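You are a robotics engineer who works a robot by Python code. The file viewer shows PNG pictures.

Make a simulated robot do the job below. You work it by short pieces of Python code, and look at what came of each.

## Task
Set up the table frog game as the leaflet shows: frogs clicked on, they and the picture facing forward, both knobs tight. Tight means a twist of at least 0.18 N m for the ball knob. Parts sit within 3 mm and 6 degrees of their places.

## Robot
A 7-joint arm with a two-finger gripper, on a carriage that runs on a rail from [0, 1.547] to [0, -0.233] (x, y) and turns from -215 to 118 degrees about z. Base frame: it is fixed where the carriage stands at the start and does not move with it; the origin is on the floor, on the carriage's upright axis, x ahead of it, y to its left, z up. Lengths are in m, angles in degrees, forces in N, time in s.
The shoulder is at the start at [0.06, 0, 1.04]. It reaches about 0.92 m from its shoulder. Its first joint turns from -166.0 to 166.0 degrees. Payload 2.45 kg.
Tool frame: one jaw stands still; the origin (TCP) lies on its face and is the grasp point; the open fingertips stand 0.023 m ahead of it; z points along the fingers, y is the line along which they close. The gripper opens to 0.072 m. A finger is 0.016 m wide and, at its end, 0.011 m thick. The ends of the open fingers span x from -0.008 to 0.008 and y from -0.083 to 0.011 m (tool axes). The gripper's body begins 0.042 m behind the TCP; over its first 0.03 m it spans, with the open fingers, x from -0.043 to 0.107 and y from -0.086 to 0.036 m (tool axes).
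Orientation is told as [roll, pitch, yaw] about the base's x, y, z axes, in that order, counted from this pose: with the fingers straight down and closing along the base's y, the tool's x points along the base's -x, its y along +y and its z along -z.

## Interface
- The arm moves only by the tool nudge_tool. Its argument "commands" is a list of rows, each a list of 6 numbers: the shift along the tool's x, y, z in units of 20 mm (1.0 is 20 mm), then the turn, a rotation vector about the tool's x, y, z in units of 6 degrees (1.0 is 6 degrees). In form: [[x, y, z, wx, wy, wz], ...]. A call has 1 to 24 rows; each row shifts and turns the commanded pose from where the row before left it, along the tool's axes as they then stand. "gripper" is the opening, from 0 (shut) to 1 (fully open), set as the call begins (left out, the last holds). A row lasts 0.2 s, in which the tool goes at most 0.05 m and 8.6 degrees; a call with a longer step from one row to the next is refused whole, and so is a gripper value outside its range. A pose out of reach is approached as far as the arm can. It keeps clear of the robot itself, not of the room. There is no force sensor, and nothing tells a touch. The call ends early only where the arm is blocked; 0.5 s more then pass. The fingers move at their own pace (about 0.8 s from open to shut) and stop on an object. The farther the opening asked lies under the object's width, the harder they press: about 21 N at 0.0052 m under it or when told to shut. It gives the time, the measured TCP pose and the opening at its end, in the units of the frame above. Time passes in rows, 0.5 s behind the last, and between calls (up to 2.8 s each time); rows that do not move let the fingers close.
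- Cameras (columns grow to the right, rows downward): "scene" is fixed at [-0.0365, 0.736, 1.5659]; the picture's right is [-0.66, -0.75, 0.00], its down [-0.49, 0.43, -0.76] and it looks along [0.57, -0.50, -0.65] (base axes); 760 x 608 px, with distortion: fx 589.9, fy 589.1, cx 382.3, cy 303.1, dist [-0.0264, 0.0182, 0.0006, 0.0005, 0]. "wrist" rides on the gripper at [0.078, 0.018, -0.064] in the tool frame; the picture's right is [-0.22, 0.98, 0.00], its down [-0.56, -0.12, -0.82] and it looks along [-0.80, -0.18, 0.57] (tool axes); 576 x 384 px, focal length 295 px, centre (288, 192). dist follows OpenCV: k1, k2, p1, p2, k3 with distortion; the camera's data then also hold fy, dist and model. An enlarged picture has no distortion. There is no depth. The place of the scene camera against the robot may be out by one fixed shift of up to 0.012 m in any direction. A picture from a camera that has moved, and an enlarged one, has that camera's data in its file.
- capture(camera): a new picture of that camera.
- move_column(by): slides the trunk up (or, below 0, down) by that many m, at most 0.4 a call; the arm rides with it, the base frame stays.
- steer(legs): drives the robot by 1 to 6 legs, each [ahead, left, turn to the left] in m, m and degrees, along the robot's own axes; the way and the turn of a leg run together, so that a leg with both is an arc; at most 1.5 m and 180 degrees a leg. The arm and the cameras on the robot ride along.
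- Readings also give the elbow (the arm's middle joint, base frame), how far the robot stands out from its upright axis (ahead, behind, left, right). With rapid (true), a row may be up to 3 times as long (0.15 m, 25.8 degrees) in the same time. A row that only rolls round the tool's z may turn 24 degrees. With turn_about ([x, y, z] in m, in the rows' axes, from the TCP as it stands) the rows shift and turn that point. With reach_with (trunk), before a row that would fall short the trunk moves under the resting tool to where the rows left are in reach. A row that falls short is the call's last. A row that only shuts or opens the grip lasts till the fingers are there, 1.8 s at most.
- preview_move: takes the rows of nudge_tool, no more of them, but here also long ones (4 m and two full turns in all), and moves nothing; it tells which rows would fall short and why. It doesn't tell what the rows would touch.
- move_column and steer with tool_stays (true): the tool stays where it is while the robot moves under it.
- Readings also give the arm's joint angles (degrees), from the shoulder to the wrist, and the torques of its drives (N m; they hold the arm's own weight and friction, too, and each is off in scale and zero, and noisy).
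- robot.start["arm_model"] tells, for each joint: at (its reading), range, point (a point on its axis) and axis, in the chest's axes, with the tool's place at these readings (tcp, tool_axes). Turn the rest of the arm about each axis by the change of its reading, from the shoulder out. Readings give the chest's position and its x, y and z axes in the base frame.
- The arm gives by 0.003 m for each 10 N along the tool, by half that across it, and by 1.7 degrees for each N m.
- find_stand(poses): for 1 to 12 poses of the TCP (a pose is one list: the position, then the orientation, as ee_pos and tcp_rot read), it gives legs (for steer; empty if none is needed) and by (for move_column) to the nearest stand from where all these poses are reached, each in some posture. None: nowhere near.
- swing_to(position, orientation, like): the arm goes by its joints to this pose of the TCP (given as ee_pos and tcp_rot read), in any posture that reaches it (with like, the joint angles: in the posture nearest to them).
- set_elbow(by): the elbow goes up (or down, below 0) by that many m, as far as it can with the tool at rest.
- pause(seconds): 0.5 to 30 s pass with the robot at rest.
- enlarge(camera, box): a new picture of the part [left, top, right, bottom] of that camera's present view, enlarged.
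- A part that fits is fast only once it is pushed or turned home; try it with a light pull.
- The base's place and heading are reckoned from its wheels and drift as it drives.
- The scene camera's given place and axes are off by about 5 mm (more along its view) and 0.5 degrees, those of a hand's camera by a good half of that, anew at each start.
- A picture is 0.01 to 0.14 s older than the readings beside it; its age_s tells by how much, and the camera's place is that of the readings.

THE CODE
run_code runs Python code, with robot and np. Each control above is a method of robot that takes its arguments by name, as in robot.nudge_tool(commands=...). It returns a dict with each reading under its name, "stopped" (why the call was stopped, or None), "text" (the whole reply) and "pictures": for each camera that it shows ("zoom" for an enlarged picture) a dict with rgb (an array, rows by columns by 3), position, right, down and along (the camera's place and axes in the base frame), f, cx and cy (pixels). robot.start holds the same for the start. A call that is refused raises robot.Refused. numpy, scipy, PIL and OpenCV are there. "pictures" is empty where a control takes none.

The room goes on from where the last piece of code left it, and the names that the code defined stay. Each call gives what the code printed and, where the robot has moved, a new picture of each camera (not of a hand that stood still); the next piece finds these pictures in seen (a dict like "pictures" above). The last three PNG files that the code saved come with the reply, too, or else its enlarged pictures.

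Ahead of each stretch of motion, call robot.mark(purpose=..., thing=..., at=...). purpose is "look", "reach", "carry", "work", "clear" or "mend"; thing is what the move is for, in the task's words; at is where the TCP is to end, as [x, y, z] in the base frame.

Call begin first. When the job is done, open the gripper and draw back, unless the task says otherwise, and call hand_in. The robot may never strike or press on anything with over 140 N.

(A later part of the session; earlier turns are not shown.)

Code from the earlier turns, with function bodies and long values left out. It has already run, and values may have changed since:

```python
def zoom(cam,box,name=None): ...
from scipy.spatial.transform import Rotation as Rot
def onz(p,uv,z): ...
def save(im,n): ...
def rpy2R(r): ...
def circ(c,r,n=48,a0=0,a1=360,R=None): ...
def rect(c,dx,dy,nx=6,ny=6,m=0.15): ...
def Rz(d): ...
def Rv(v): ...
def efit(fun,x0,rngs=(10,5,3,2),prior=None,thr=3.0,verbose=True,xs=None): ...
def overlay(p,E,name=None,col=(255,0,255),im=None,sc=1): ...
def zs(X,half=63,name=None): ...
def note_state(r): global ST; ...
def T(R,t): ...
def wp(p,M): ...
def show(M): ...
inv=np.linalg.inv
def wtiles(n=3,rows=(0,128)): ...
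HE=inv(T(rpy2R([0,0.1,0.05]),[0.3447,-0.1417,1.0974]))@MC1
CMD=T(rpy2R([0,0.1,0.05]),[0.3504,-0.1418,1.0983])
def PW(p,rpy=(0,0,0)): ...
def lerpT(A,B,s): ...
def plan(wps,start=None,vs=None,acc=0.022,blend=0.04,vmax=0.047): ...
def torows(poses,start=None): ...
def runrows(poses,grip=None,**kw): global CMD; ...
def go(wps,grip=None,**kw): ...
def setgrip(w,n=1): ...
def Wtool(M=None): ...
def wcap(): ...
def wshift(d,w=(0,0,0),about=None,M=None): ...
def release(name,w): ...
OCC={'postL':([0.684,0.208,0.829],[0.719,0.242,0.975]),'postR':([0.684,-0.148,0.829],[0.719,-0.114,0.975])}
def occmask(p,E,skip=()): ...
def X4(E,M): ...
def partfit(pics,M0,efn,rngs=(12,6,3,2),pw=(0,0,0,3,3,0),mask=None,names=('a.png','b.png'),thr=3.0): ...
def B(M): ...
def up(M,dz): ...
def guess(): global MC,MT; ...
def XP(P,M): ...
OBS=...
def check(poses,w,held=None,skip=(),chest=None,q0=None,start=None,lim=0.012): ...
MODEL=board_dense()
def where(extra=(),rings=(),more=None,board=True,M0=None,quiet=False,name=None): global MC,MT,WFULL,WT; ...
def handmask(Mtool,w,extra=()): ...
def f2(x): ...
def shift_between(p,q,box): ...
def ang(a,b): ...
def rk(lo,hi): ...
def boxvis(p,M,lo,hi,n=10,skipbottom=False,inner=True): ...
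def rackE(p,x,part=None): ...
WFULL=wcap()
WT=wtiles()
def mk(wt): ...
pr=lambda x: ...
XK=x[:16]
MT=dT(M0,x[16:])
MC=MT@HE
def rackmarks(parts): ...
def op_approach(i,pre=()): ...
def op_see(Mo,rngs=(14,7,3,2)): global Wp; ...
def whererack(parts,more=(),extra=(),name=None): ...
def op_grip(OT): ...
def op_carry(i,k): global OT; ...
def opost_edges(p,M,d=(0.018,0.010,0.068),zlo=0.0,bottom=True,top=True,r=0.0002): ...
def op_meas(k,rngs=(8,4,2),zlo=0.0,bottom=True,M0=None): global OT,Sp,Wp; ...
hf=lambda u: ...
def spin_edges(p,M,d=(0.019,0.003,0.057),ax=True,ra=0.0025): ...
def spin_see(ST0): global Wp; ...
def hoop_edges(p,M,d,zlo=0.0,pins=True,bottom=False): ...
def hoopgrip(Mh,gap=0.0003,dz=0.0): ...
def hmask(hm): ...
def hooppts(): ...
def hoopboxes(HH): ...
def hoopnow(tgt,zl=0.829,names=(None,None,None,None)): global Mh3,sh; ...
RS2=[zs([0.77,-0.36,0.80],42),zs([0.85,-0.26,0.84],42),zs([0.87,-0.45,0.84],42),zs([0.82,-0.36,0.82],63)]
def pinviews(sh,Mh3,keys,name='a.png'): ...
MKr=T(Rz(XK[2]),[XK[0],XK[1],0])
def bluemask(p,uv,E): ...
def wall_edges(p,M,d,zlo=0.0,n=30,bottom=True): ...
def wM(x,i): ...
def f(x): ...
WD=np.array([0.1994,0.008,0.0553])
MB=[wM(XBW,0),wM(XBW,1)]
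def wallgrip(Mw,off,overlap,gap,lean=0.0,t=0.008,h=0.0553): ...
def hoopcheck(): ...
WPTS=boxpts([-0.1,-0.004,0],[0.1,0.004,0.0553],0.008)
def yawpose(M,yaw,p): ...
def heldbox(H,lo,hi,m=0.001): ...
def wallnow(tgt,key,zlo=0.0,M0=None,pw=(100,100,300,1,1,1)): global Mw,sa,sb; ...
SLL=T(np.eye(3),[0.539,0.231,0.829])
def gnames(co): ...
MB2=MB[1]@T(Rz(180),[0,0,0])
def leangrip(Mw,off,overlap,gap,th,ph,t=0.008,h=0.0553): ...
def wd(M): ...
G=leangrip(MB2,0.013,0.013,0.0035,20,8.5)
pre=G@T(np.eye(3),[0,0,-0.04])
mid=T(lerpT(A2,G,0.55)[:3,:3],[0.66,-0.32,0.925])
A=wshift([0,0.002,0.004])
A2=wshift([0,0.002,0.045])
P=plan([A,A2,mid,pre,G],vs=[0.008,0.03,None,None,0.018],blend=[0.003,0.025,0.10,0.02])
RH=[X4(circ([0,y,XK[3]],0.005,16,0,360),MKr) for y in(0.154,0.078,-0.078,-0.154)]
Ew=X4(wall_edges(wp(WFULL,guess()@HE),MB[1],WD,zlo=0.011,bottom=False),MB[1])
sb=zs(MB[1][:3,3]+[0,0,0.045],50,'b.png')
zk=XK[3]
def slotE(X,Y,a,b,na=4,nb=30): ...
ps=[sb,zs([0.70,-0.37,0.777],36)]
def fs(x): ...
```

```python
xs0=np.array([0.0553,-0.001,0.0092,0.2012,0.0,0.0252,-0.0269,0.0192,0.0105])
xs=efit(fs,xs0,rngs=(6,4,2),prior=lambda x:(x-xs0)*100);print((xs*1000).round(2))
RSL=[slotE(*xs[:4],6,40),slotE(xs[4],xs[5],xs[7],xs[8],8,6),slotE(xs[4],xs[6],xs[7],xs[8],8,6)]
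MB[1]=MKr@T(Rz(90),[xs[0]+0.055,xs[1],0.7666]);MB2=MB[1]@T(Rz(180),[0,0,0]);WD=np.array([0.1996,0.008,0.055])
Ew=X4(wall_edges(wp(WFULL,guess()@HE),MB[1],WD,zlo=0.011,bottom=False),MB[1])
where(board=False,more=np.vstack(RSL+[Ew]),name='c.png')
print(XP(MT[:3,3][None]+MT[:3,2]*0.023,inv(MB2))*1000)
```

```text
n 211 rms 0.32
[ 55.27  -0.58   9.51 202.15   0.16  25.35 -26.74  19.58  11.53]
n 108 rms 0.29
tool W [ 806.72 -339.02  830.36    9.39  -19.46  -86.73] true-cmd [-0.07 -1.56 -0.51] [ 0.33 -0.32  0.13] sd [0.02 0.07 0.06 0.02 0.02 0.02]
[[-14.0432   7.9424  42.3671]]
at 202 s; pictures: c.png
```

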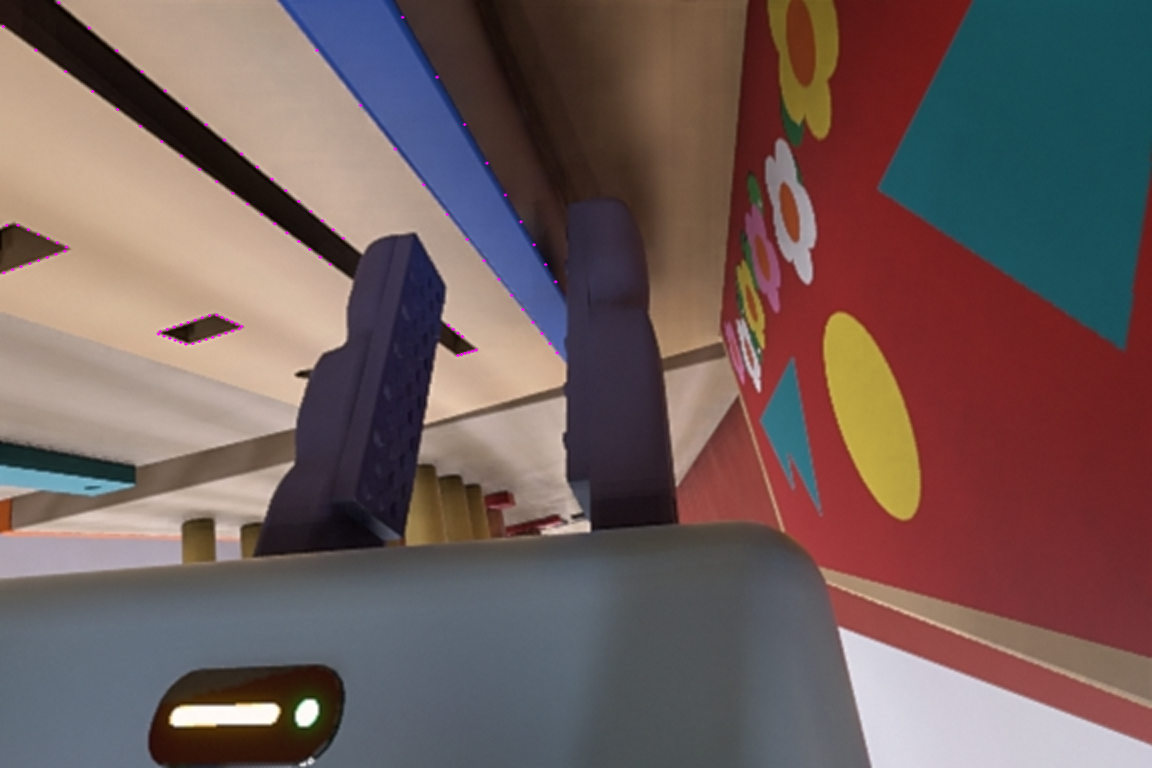

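```python
G=leangrip(MB2,0.013,0.016,-0.003,20,7.0)
dev=MT[:3,3]-Wtool()[:3,3];G[:3,3]-=0.6*dev
print(show(G),wd(G),show(CMD))
robot.mark(purpose='reach',thing='blue side wall',at=list(G[:3,3]))
go([G],vs=[0.005])
setgrip(0.0)
HW0=inv(guess())@MB2
where(board=False,more=np.vstack(RSL),extra=[heldbox(HW0,[-0.01,-0.006,0],[0.01,0.004,0.055])])
sb=zs(MB[1][:3,3]+[0,0,0.045],50,'b.png')
hm=handmask(MT,ST['grip_width'])
pics=[sb,wp(WFULL,MC),wp(WT[1],MC),wp(WT[0],MC)]
M0=MB2@T(Rv([3.5,0,0]),[0,0,0])
Mw=partfit(pics,M0,lambda p,M:wall_edges(p,M,WD,zlo=0.011,bottom=False,n=50),rngs=(14,8,5,3,2),pw=(1000,1000,3000,5,0.1,5),mask=lambda p,uv,E:hm(p,uv,E)&occmask(p,E),names=('a.png',None,'c.png',None))
HW=inv(MT)@Mw;print('in hand',(HW[:3,3]*1000).round(2),np.degrees(Rot.from_matrix(HW[:3,:3]@rpy2R([0,0,0])).as_rotvec()).round(2))
```

```text
[ 807.43 -339.47  827.66    7.44  -19.84  -86.19] 0.721984272473141 [ 811.6  -337.45  830.88    9.04  -19.77  -86.73]
t 203.2 p [0.8078, -0.3391, 0.8281] rpy [7.5, -19.8, -86.1] w 0.0282 q [-0.3, 79.6, -17.7, 32.6, -20.7, 68.9, 65.3] stop None
  rows 3 read-cmd mm [0.4 0.4 0.4] deg [ 0.05 -0.05  0.11] tq [-1.12, -26.09, -1.57, -7.1, -0.08, -0.23, -0.1]
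t 203.9 p [0.8074, -0.3402, 0.8273] rpy [7.0, -19.9, -86.1] w 0.0083 q [-0.3, 79.6, -17.8, 32.5, -20.7, 69.3, 65.1] stop None
  rows 1 read-cmd mm [-0.  -0.7 -0.4] deg [-0.08  0.41 -0.06] tq [-1.21, -27.2, -1.97, -8.63, -0.14, -0.95, -0.17]
n 95 rms 0.13
tool W [ 800.91 -342.09  825.35    7.06  -19.77  -86.03] true-cmd [-1.72 -2.62 -2.31] [0.05 0.37 0.03] sd [0.05 0.07 0.19 0.04 0.06 0.03]
n 86 rms 0.39
part [ 805.79 -361.04  766.73] [  5.8   -0.13 -83.63] moved [ 1.24  0.14  0.13  0.12 -2.3   0.03] sd [0.18 0.38 0.06 0.05 0.18 0.03]
in hand [ 1.72 -4.04 61.64] [ 0.83 19.78 -0.16]
at 204 s; pictures: scene, wrist, b.png, a.png, c.png
```

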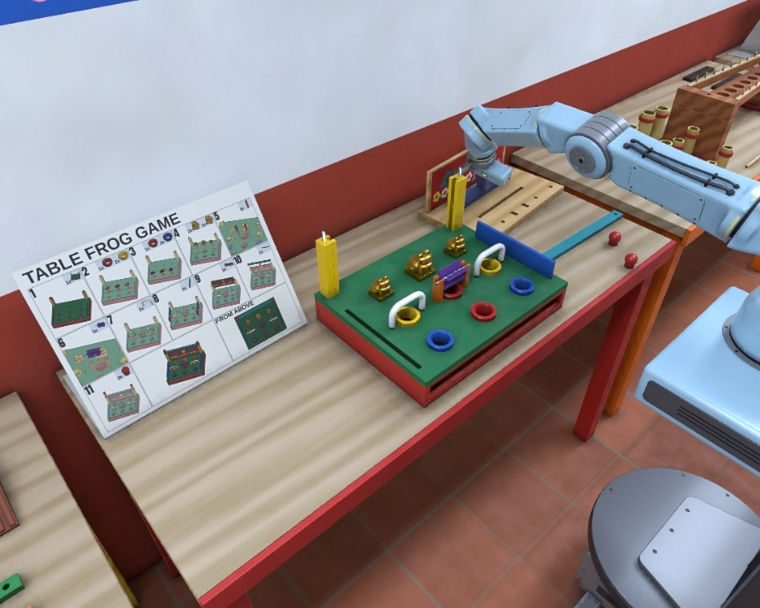

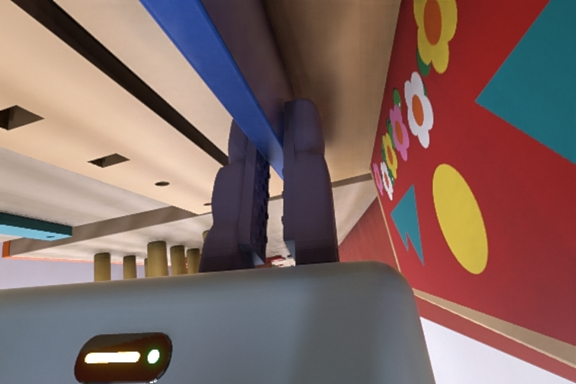

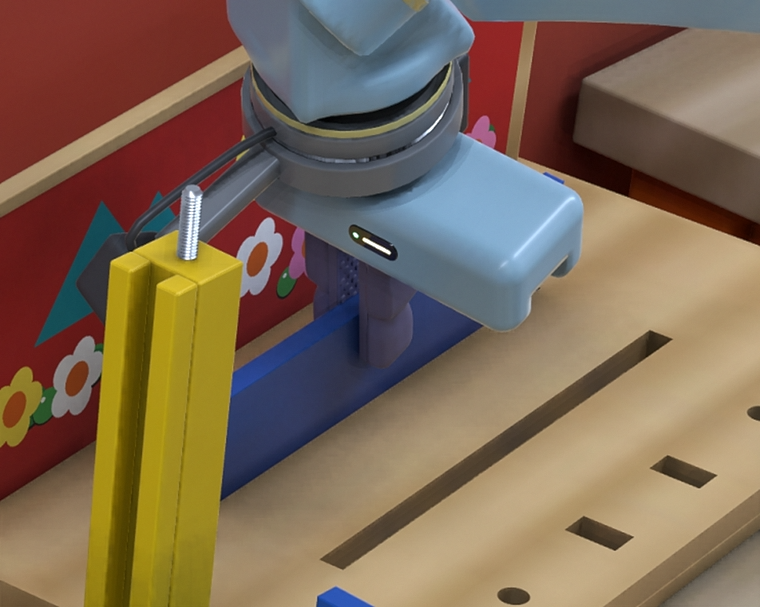

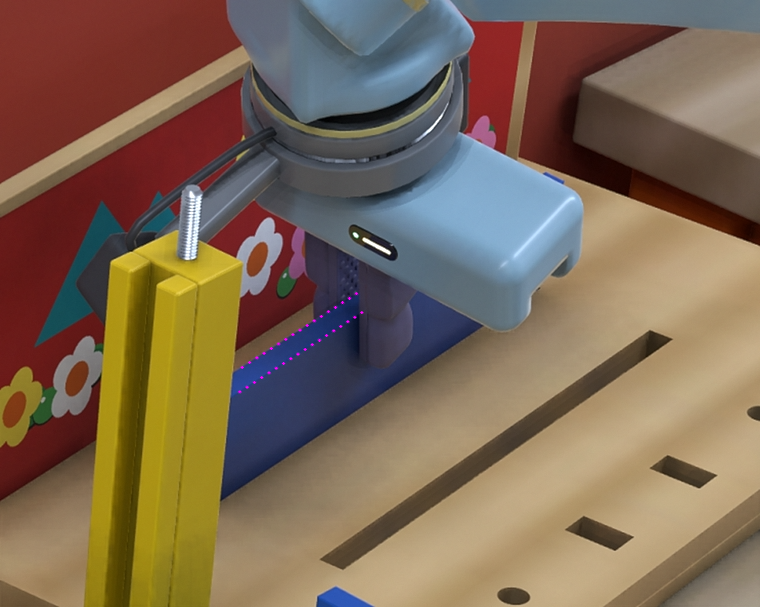

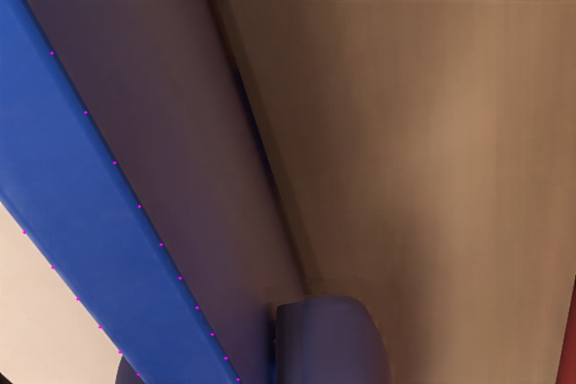

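```python
Rw=Rv([0,19.8,0])@rpy2R([0,0,0]).T
# make the wall's y parallel to the tool's y, keep its in-plane pose
HW=T(Rw,[HW[0,3],-0.0039,HW[2,3]]);print(Rw.round(3), np.degrees(Rot.from_matrix(Rw.T@(inv(MT)@Mw)[:3,:3]).as_rotvec()))
OBS.pop('blue2')
Gt=B(up(SLL,0.0055)@inv(HW));print(show(Gt),wd(Gt))
l1=wshift(Mw[:3,2]*0.015);l2=wshift(Mw[:3,2]*0.06+[-0.015,0,0])
m1=T(lerpT(CMD,Gt,0.45)[:3,:3],[0.62,-0.31,0.965]);m2=T(lerpT(CMD,Gt,0.85)[:3,:3],[0.50,-0.10,0.985]);m3=T(Gt[:3,:3],[Gt[0,3],Gt[1,3]+0.0,0.985])
P=plan([l1,l2,m1,m2,m3,Gt],vs=[0.008,0.03,None,None,None,0.025],blend=[0.004,0.03,0.08,0.08,0.04])
m=check(P,0.008,held=XP(WPTS,HW),lim=0.03)
print(robot.preview_move(commands=torows(P[:24]))['text'][:600])
```

```text
[[-0.941  0.    -0.339]
 [ 0.     1.     0.   ]
 [ 0.339  0.    -0.941]] [-0.8435 -0.0204  0.0174]
[524.53 234.9  893.08   0.   -19.8    0.  ] 0.6157318589291879
25 rows; ik err 0.0000 q end [-44.  54.  10.  79. -49.  47.  63.] min q4 34 min|q6| 27 q7 range 56.0 79.0
  close: [(('held', 'rack'), np.float64(-6.6), 0), (('held', 'board'), np.float64(5.5), 24), (('mov', 'hoopL'), np.float64(9.4), 24), (('held', 'table'), np.float64(10.5), 0), (('cam', 'pic'), np.float64(14.1), 0), (('body', 'pic'), np.float64(19.1), 0), (('held', 'hoopL'), np.float64(20.8), 22), (('mov', 'rack'), np.float64(26.1), 0), (('fix', 'pic'), np.float64(28.3), 0), (('fix', 'rack'), np.float64(28.6), 0), (('fix', 'hoopL'), np.float64(29.0), 24)]
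every row is in reach
at 204 s; pictures: scene, wrist
```

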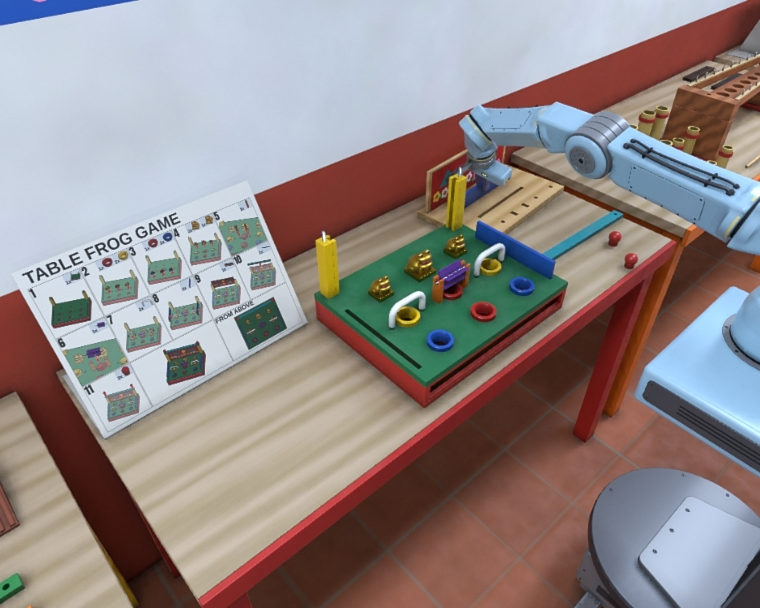

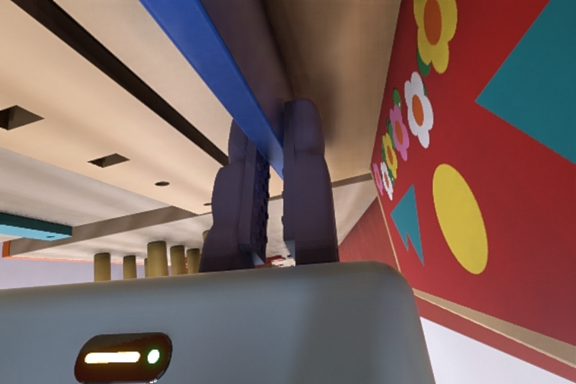

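```python
robot.mark(purpose='carry',thing='blue side wall',at=list(Gt[:3,3]-[0,0,0.019]))
go([l1,wshift(Mw[:3,2]*0.03)],vs=[0.008,0.015],blend=0.004)
sb2=zs(MB[1][:3,3]+[0,0,0.045],50,'b.png')
```

```text
t 205.2 p [0.8051, -0.3389, 0.8571] rpy [7.5, -19.8, -86.1] w 0.0079 q [-0.8, 75.8, -17.9, 36.0, -20.7, 69.2, 64.4] stop None
  rows 4 read-cmd mm [ 0.7  0.8 -0.4] deg [ 0.05 -0.05  0.11] tq [-0.24, -26.27, -2.38, -7.66, -0.25, -0.12, -0.21]
at 205 s; pictures: scene, wrist, b.png
```

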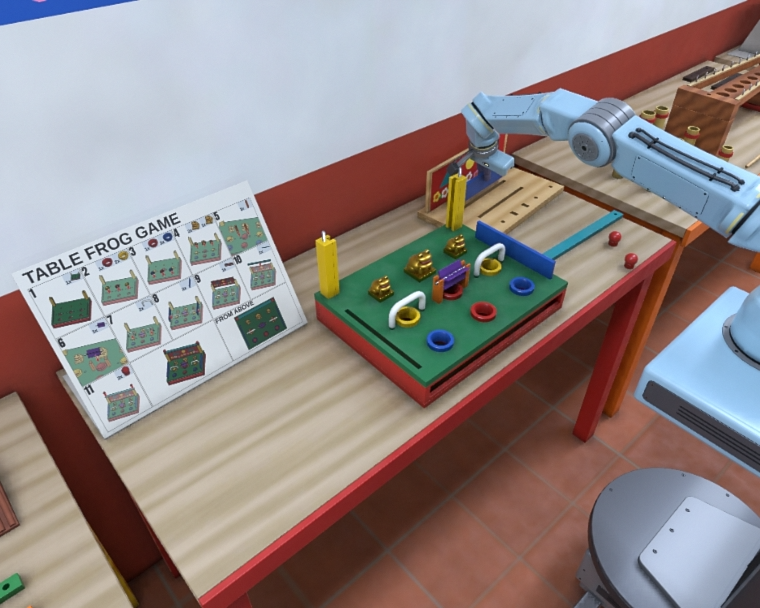

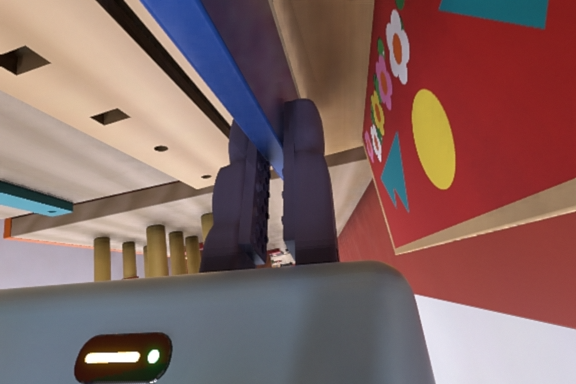

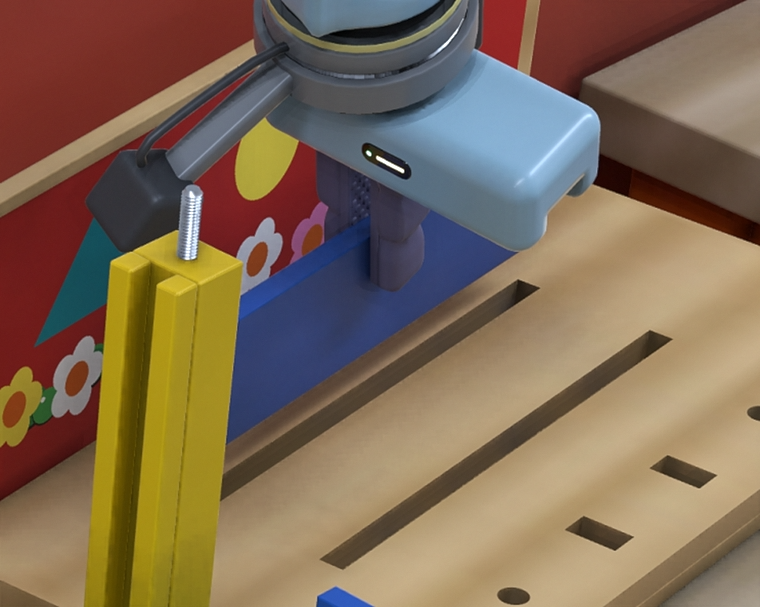

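```python
RW4=[wcap()]+wtiles();RW4M=guess().copy()
P=plan([l2,m1,m2,m3,Gt],vs=[0.03,None,None,None,0.025],blend=[0.03,0.08,0.08,0.04])
m=check(P,0.008,held=XP(WPTS,HW),lim=0.03)
assert m>0.004
runrows(P)
WB=[heldbox(HW,[-0.1,-0.004,0],[0.1,0.004,0.0553])]
WB=[heldbox(HW,[x-0.02,-0.004,0],[x+0.02,0.004,0.0553]) for x in(-0.08,-0.04,0,0.04,0.08)]
where(extra=WB,name='c.png');wallnow(SLL,'sL')
```

```text
23 rows; ik err 0.0000 q end [-44.  54.  10.  79. -49.  47.  63.] min q4 41 min|q6| 27 q7 range 56.0 78.0
  close: [(('held', 'board'), np.float64(5.5), 22), (('mov', 'hoopL'), np.float64(9.4), 22), (('cam', 'pic'), np.float64(19.0), 0), (('held', 'hoopL'), np.float64(20.8), 20), (('held', 'rack'), np.float64(24.2), 0), (('body', 'pic'), np.float64(26.6), 0), (('fix', 'hoopL'), np.float64(29.0), 22)]
t 210.2 p [0.525, 0.2343, 0.8922] rpy [-0.2, -19.8, 0.4] w 0.0079 q [-48.7, 53.3, 0.7, 78.8, -37.4, 43.8, 56.8] stop None
  rows 23 read-cmd mm [ 0.5 -0.6 -0.9] deg [-0.19 -0.    0.33] tq [-0.59, -23.25, -0.19, -6.65, -0.14, -0.18, -0.17]
n 164 rms 0.38
tool W [518.36 233.6  891.78  -0.16 -19.7    0.28] true-cmd [-1.38 -1.3  -1.3 ] [-0.15  0.1   0.23] sd [0.03 0.05 0.04 0.04 0.03 0.01]
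pred [537.53 229.63 833.18] [-0.15  0.1   0.23]
n 171 rms 0.30
part [537.42 229.98 833.94] [-0.87 -0.02  0.36] moved [-0.12  0.35  0.77 -0.72 -0.12  0.13] sd [0.02 0.01 0.02 0.01 0.02 0.01]
 end 1 [-1.58 -0.4   4.97]
 end -1 [-1.58 -1.64  4.91]
at 210 s; pictures: scene, wrist, c.png, a.png, b.png
```

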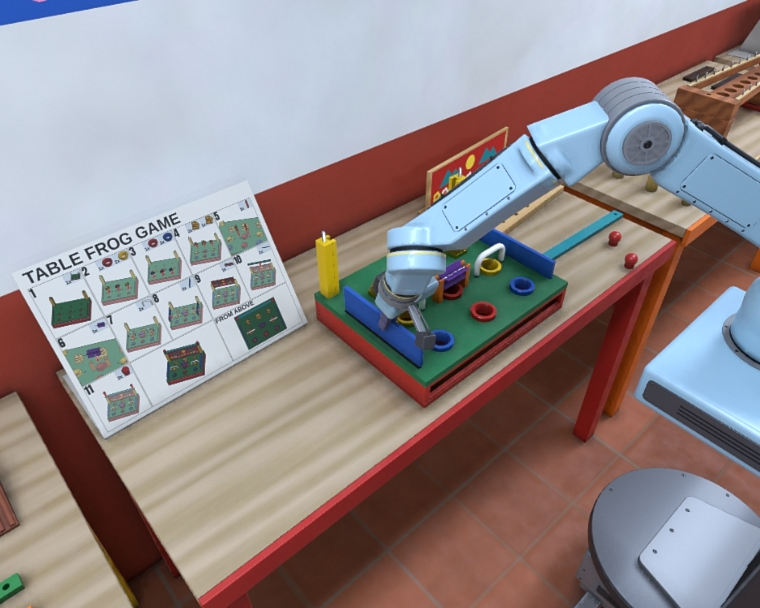

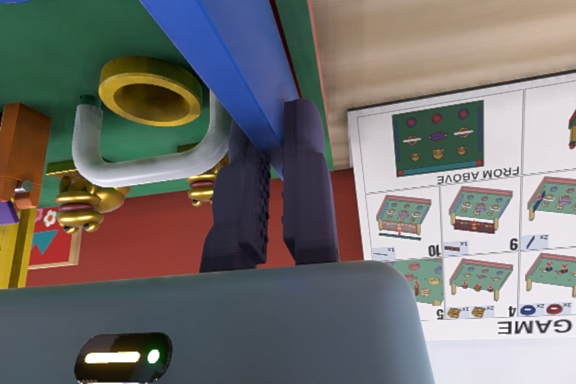

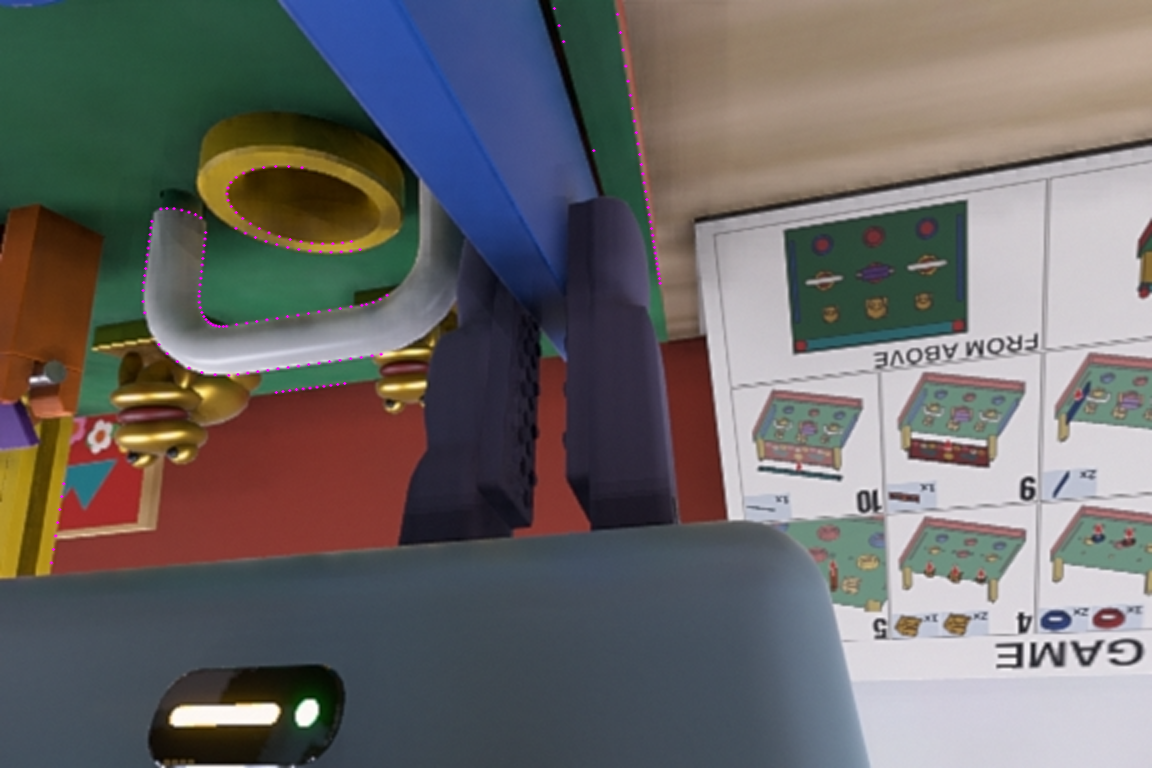

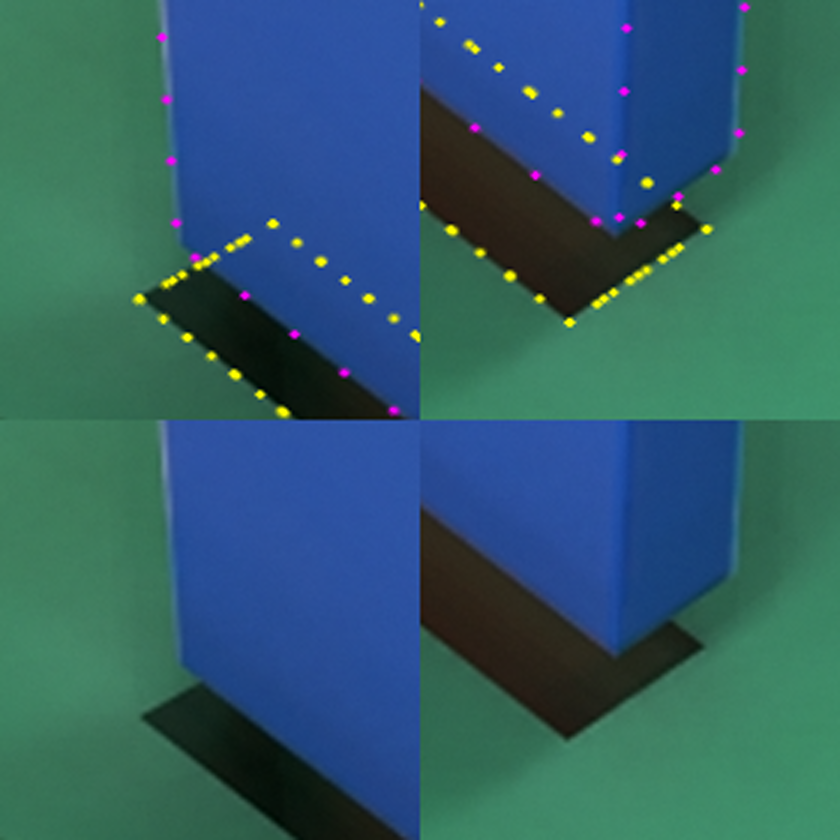

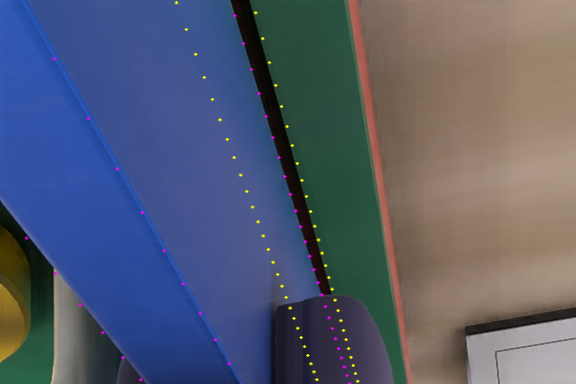

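```python
L9=zoom('wrist',[368,170,528,277]);save(L9['rgb'][::-1,::-1].copy(),'l9.png')
L10=zoom('wrist',[370,95,490,175]);save(L10['rgb'][::-1,::-1].copy(),'l10.png')
HW=inv(MT)@Mw;print((HW[:3,3]*1000).round(2))
c=Mw[:3,3]-MT[:3,3]+CMD[:3,3]
A=wshift([0.0012,0.0007,-0.0036],[0.4,0.0,-0.35],about=c)
runrows([lerpT(CMD,A,0.6),A])
where(extra=WB,quiet=True);wallnow(SLL,'sL')
save(np.vstack([L9['rgb'][::-1,::-1],L10['rgb'][::-1,::-1]]),'c.png')
```

```text
[ 1.56 -3.55 60.88]
t 211.0 p [0.525, 0.2351, 0.8889] rpy [0.2, -20.0, -0.4] w 0.0079 q [-48.8, 53.7, 0.4, 78.6, -37.3, 43.0, 57.8] stop None
  rows 2 read-cmd mm [-0.8 -0.2 -0.6] deg [-0.21 -0.2   0.02] tq [-0.7, -22.8, -0.18, -6.86, -0.15, -0.01, -0.19]
tool W [520.5  233.92 888.24   0.29 -20.04  -0.37] true-cmd [-0.45 -1.39 -1.26] [-0.12 -0.24  0.08] sd [0.04 0.05 0.04 0.03 0.03 0.02]
pred [539.88 230.56 830.49] [-0.45 -0.36 -0.15]
n 196 rms 0.45
part [539.46 230.57 830.58] [-0.71 -0.3  -0.19] moved [-0.41  0.01  0.09 -0.26  0.06 -0.04] sd [0.04 0.02 0.04 0.02 0.03 0.01]
 end 1 [ 0.46 -0.76  2.1 ]
 end -1 [ 0.47 -0.1   1.06]
at 211 s; pictures: scene, wrist, a.png, b.png, c.png
```

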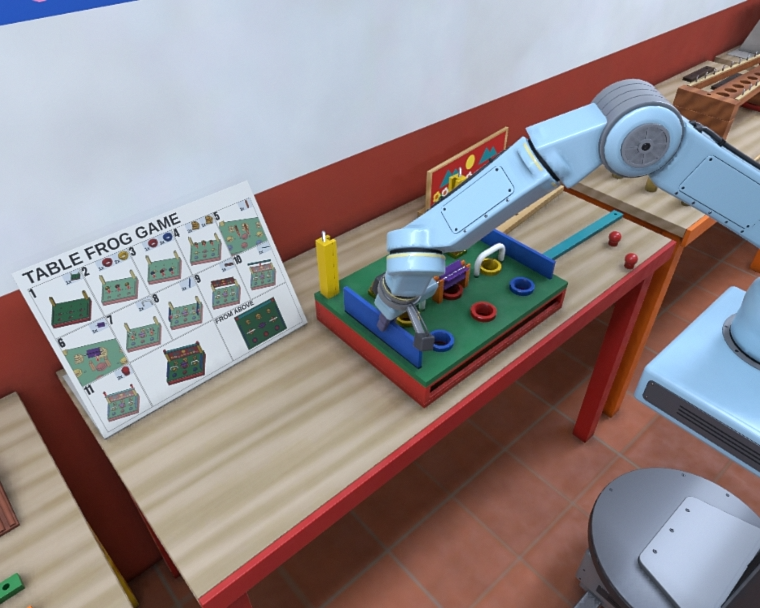

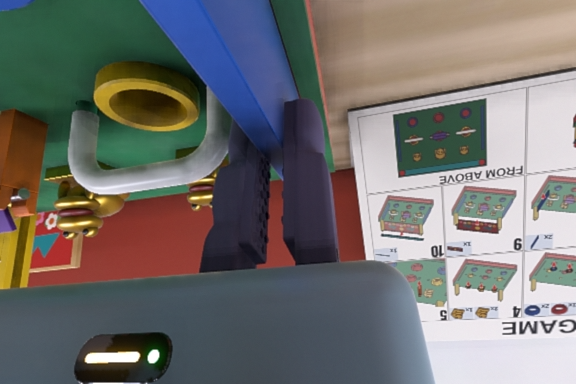

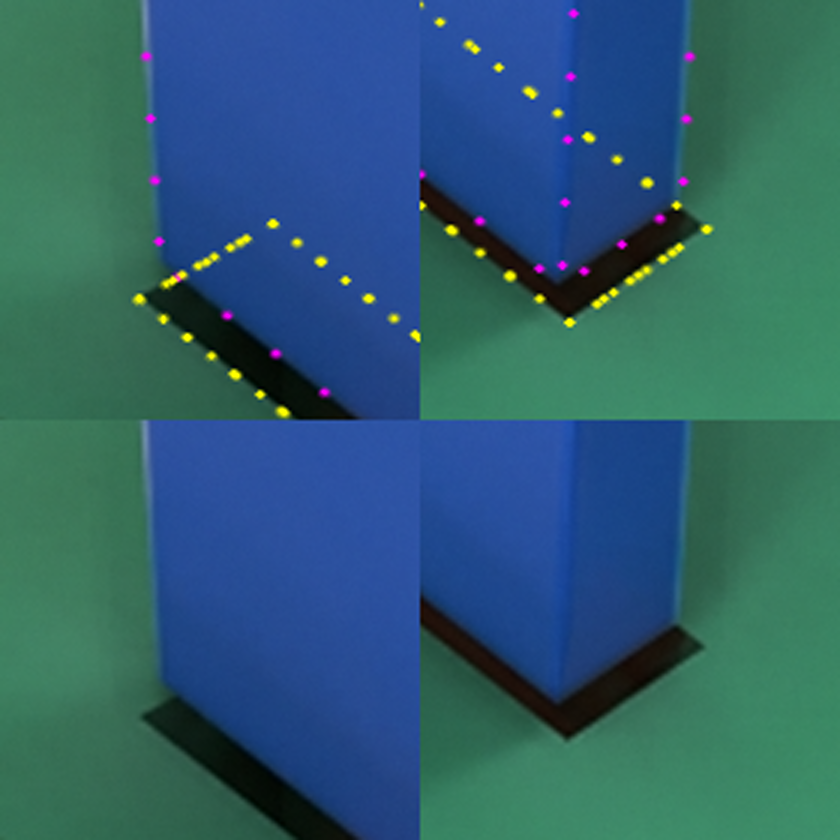

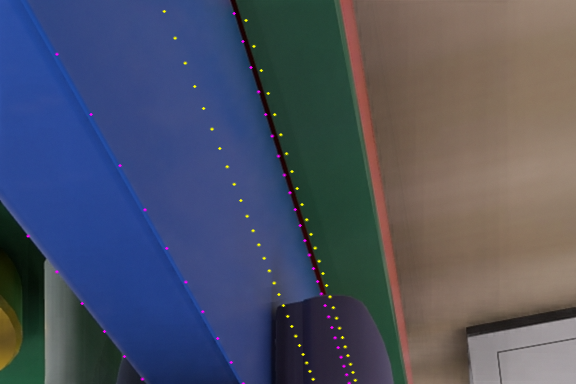

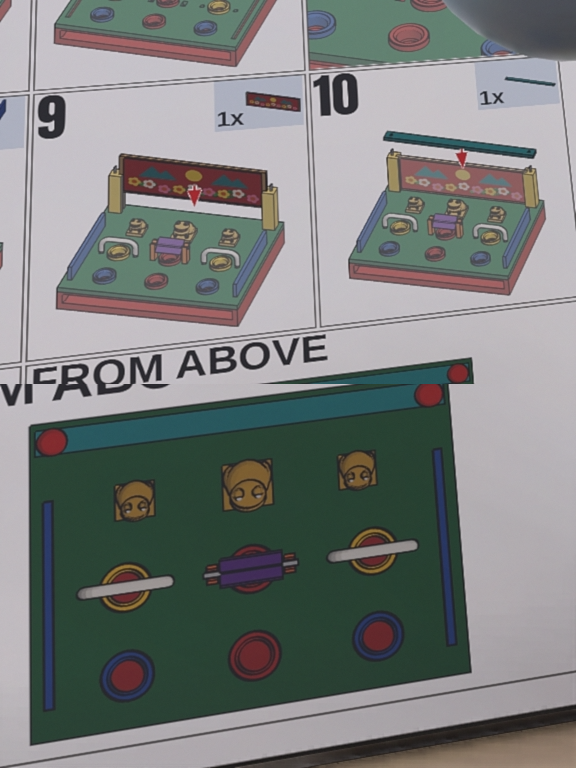

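```python
HW=inv(MT)@Mw
c=Mw[:3,3]-MT[:3,3]+CMD[:3,3]
A=wshift([-0.0002,0.0002,-0.0005],[0.1,0.15,0.12],about=c)
runrows([A,up(A,-0.0025),up(A,-0.0052)])
where(extra=WB,quiet=True);wallnow(SLL,'sL',pw=(100,300,300,5,1,1))
```

```text
t 212.1 p [0.5264, 0.2357, 0.8835] rpy [0.3, -19.7, -0.4] w 0.0079 q [-48.5, 54.3, 0.8, 78.4, -37.0, 42.8, 57.6] stop None
  rows 3 read-cmd mm [ 0.7  0.3 -0.4] deg [-0.22 -0.05 -0.07] tq [-2.1, -23.62, 0.29, -6.65, 0.0, -0.5, 0.01]
tool W [520.84 234.18 882.9    0.45 -19.52  -0.31] true-cmd [-0.06 -1.19 -0.95] [-0.07  0.12  0.08] sd [0.06 0.03 0.04 0.03 0.03 0.03]
pred [539.29 231.02 825.07] [-0.56  0.21 -0.07]
n 107 rms 0.48
part [540.12 230.5  823.31] [-0.48  0.39  0.16] moved [ 0.83 -0.52 -1.76  0.08  0.18  0.23] sd [0.08 0.09 0.07 0.08 0.03 0.02]
 end 1 [ 1.12 -0.23 -6.38]
 end -1 [ 1.12 -0.77 -5.01]
at 212 s; pictures: scene, wrist, a.png, b.png
```

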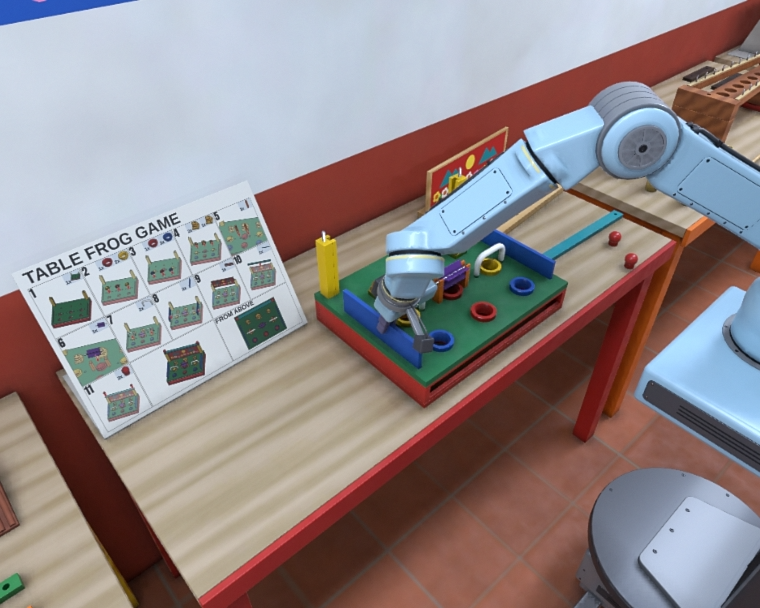

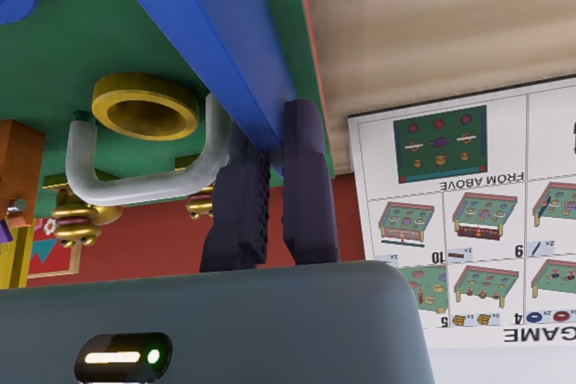

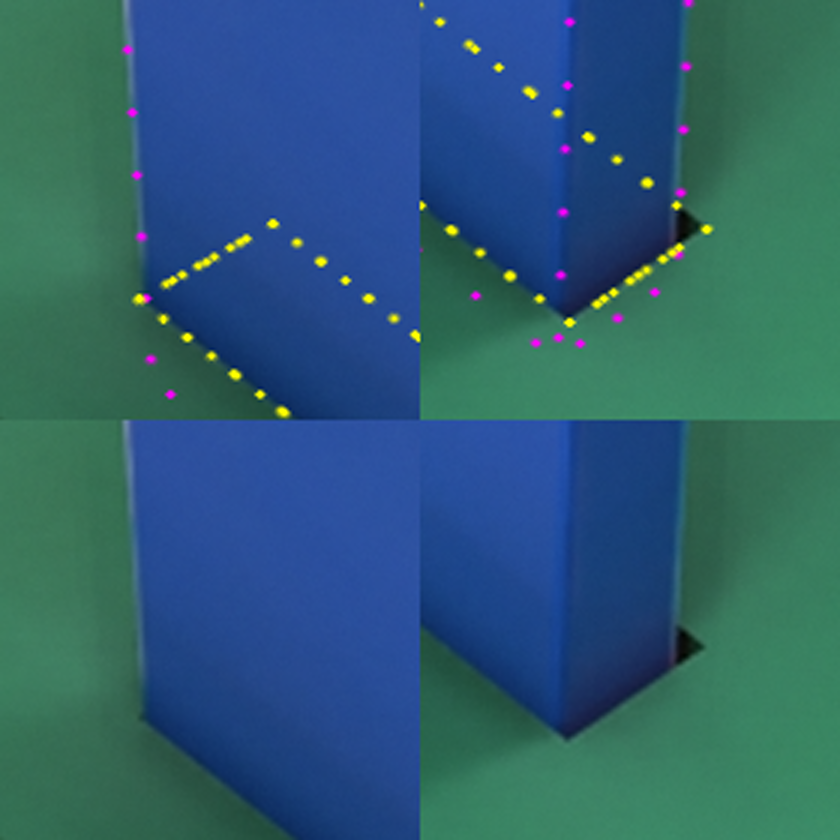

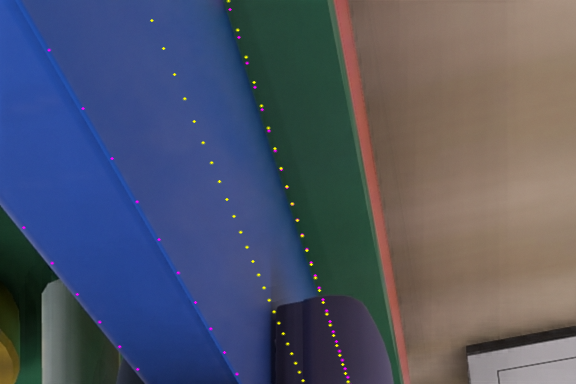

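```python
A=wshift([-0.0002,-0.0002,-0.003])
runrows([A,up(A,-0.004),up(A,-0.0075),up(A,-0.009)])
where(extra=WB,quiet=True);wallnow(SLL,'sL',pw=(100,300,300,5,1,1))
```

```text
t 213.1 p [0.5255, 0.2355, 0.8751] rpy [0.4, -20.0, -0.3] w 0.0079 q [-48.9, 55.1, 0.2, 78.7, -36.9, 41.3, 58.7] stop None
  rows 4 read-cmd mm [0.  0.3 3.2] deg [-0.12 -0.35  0.07] tq [-1.11, -18.61, 0.79, -4.93, 0.2, 0.04, -0.22]
tool W [520.11 234.08 873.67   0.58 -19.86  -0.22] true-cmd [-0.59 -1.09  1.82] [ 0.05 -0.22  0.2 ] sd [0.06 0.03 0.03 0.02 0.02 0.02]
pred [538.91 231.08 815.94] [-0.44 -0.13  0.05]
n 114 rms 0.51
part [540.1  230.35 814.29] [-0.45 -0.21  0.16] moved [ 1.2  -0.73 -1.66 -0.   -0.08  0.1 ] sd [0.08 0.1  0.08 0.08 0.03 0.02]
 end 1 [  1.1   -0.38 -14.36]
 end -1 [  1.11  -0.93 -15.07]
at 213 s; pictures: scene, wrist, a.png, b.png
```

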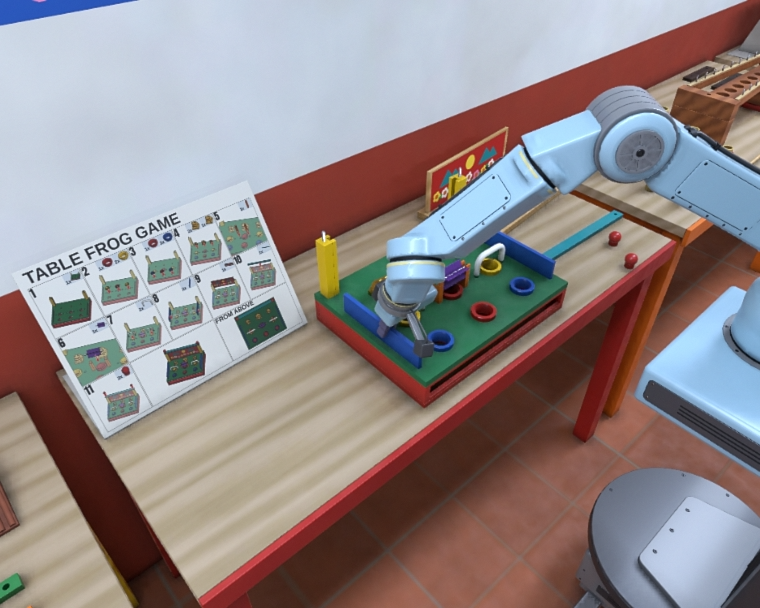

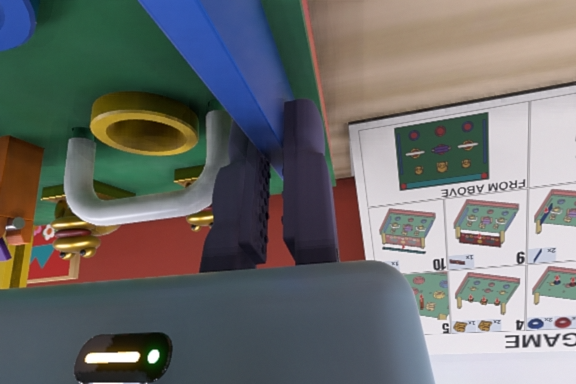

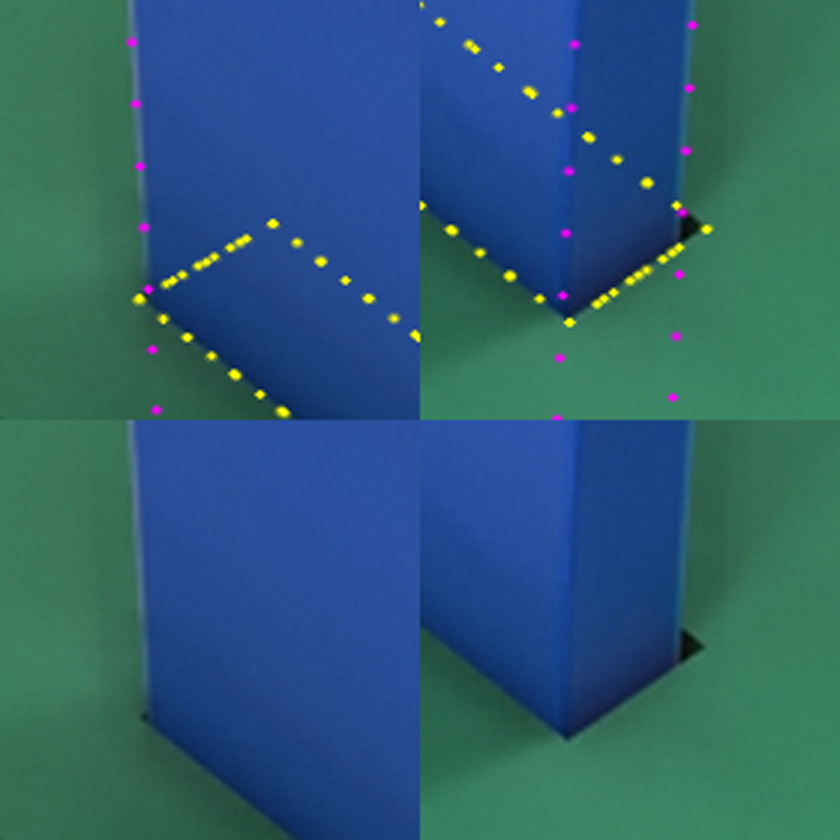

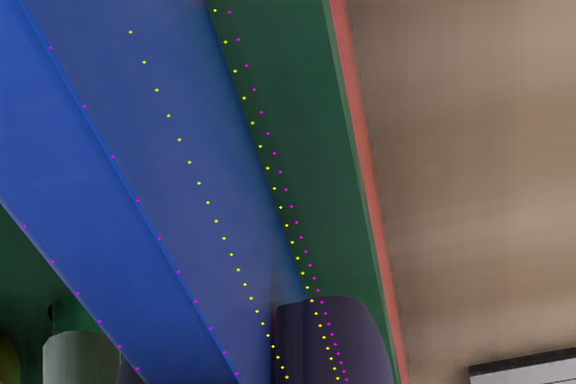

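```python
def pic_edges(p,M,d,zlo=0.0,bottom=True,n=40):
    L,t,h=d
    E=boxvis(p,M,[-L/2,-t/2,zlo],[L/2,t/2,h],n=n,skipbottom=not bottom,inner=False)
    return E
def pM(x): return MKr@T(Rz(90),[x[0],x[1],0.7666])
xp0=np.array([0.1653,-0.0006,0.3415,0.008,0.124])
picsP=[RS2[1],RS2[2],RS2[3]]
def fp(x):
    return [(p,X4(pic_edges(p,pM(xp0),x[2:5],zlo=0.012,bottom=False),pM(x)),lambda p,uv,E:occmask(p,E)) for p in picsP]
im=None
xp=efit(fp,xp0,rngs=(8,5,3,2),prior=lambda x:(x-xp0)*np.array([1000,1000,10,100,10]));print((xp*1000).round(2),(efit.sd*1000).round(2))
for it,n in zip(fp(xp)[:2],('a.png','b.png')): overlay(it[0],it[1],n)
for uv in([188,599],[221,607],[241,595]): print((XP(onz(RS2[1],uv,zk)[None],inv(MKr))[0]*1000).round(1))
for uv in([45,513],[62,519],[76,510]): print((XP(onz(RS2[3],uv,zk)[None],inv(MKr))[0]*1000).round(1))
print((XP(onz(RS2[2],[510,412],zk)[None],inv(MKr))[0]*1000).round(1))
```

```text
Traceback (most recent call last):
  File "code152", line 12, in <module>
    xp=efit(fp,xp0,rngs=(8,5,3,2),prior=lambda x:(x-xp0)*np.array([1000,1000,10,100,10]));print((xp*1000).round(2),(efit.sd*1000).round(2))
  File "code11", line 62, in efit
    s=least_squares(res,x,x_scale='jac' if xs is None else xs,diff_step=None,max_nfev=30);x=s.x
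  File "code11", line 58, in res
    if ok.any(): r.append(((P2(it[0],it[1][ok,:3])-f[ok])*n[ok]).sum(1))
                                     ~~~~~^^^^^^^
IndexError: boolean index did not match indexed array along axis 0; size of axis is 97 but size of corresponding boolean axis is 99
at 213 s; pictures: none, as the robot has not moved
```

```python
def scaled(E,d0,d):
    E=E.copy();E[:,:3]*=np.array(d)/np.array(d0);return E
E0=[pic_edges(p,pM(xp0),xp0[2:5],zlo=0.012,bottom=False) for p in picsP]
def fp(x):
    return [(p,X4(scaled(E,xp0[2:5],x[2:5]),pM(x)),lambda p,uv,E:occmask(p,E)) for p,E in zip(picsP,E0)]
xp=efit(fp,xp0,rngs=(8,5,3,2),prior=lambda x:(x-xp0)*np.array([1000,1000,10,100,10]));print((xp*1000).round(2),(efit.sd*1000).round(2))
for it,n in zip(fp(xp)[:2],('a.png','b.png')): overlay(it[0],it[1],n)
for uv in([188,599],[221,607],[241,595]): print((XP(onz(RS2[1],uv,zk)[None],inv(MKr))[0]*1000).round(1))
for uv in([45,513],[62,519],[76,510]): print((XP(onz(RS2[3],uv,zk)[None],inv(MKr))[0]*1000).round(1))
print((XP(onz(RS2[2],[510,412],zk)[None],inv(MKr))[0]*1000).round(1))
```

```text
n 206 rms 0.18
[165.28  -0.61 340.61   8.   123.83] [0.16 0.25 0.13 0.07 0.15]
[170.4 169.7 777.2]
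[160.9 166.9 777.2]
[160.7 158.3 777.2]
[169.3 169.7 777.2]
[161.1 168.6 777.2]
[161.1 159.2 777.2]
[ 160.8 -171.9  777.2]
at 213 s; pictures: a.png, b.png
```

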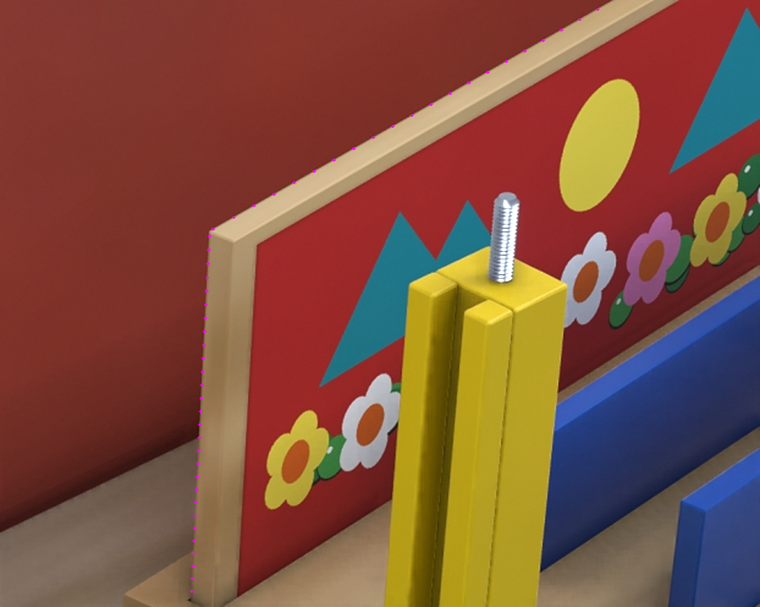

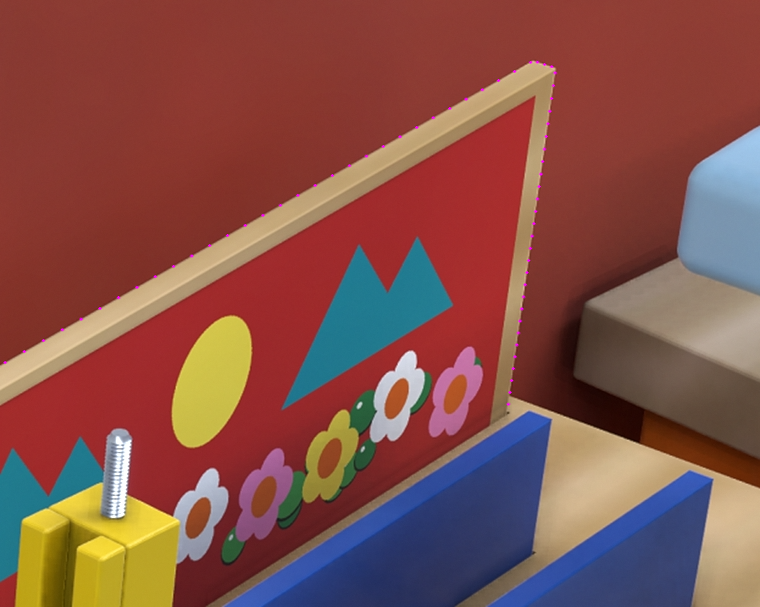

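```python
PD=np.array([0.3408,0.008,0.124])
MP0=MKr@T(Rz(90),[0.1658,-0.0006,0.7666])
def picpose(alpha,lift=0.0,M=None):
    return (MP0 if M is None else M)@T(Rv([-alpha,0,0]),[0,0,lift])
def picgrip(Mp,off,L,gap,th,mis):
    """Mp: picture pose; hand leans th toward picture +x and mis toward its front; lowest tip corner gap from the front face"""
    Rl=Rv([-mis,0,0])@Rv([0,th,0]);R=Mp[:3,:3]@Rl@rpy2R([0,0,0])
    y=0.004+gap+0.008*abs(np.sin(np.radians(th))*np.sin(np.radians(mis)))
    tip=XP(np.array([[off,y,PD[2]-L]]),Mp)[0]
    return PW(tip-R[:,2]*0.023,R)
for th in(15,25,35):
    for mis in(7,9,11,13):
        G=picgrip(picpose(4.5),0.0,0.017,0.0,th,mis)
        print(th,mis,'wrist %.4f'%wd(G),'pre %.4f'%wd(G@T(np.eye(3),[0,0,-0.04])),show(G))
```

```text
15 7 wrist 0.7505 pre 0.7432 [ 846.93 -351.03  894.71  -11.89   14.69   93.29]
15 9 wrist 0.7438 pre 0.7351 [ 846.11 -351.13  894.53  -13.96   14.58   92.77]
15 11 wrist 0.7372 pre 0.7271 [ 845.29 -351.22  894.33  -16.02   14.44   92.25]
15 13 wrist 0.7306 pre 0.7191 [ 844.48 -351.31  894.11  -18.08   14.29   91.74]
25 7 wrist 0.7461 pre 0.7378 [ 846.63 -347.28  893.35  -12.65   24.46   91.03]
25 9 wrist 0.7397 pre 0.7301 [ 845.81 -347.37  893.18  -14.84   24.26   90.13]
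25 11 wrist 0.7334 pre 0.7225 [ 844.99 -347.46  892.99  -17.01   24.03   89.24]
25 13 wrist 0.7271 pre 0.7149 [ 844.19 -347.55  892.78  -19.18   23.77   88.36]
35 7 wrist 0.7447 pre 0.7362 [ 846.5  -343.8   891.37  -13.95   34.2    88.4 ]
35 9 wrist 0.7389 pre 0.7292 [ 845.7  -343.89  891.22  -16.33   33.9    87.06]
35 11 wrist 0.7332 pre 0.7222 [ 844.91 -343.98  891.04  -18.7    33.55   85.75]
35 13 wrist 0.7275 pre 0.7154 [ 844.13 -344.06  890.84  -21.05   33.16   84.46]
at 213 s; pictures: none, as the robot has not moved
```

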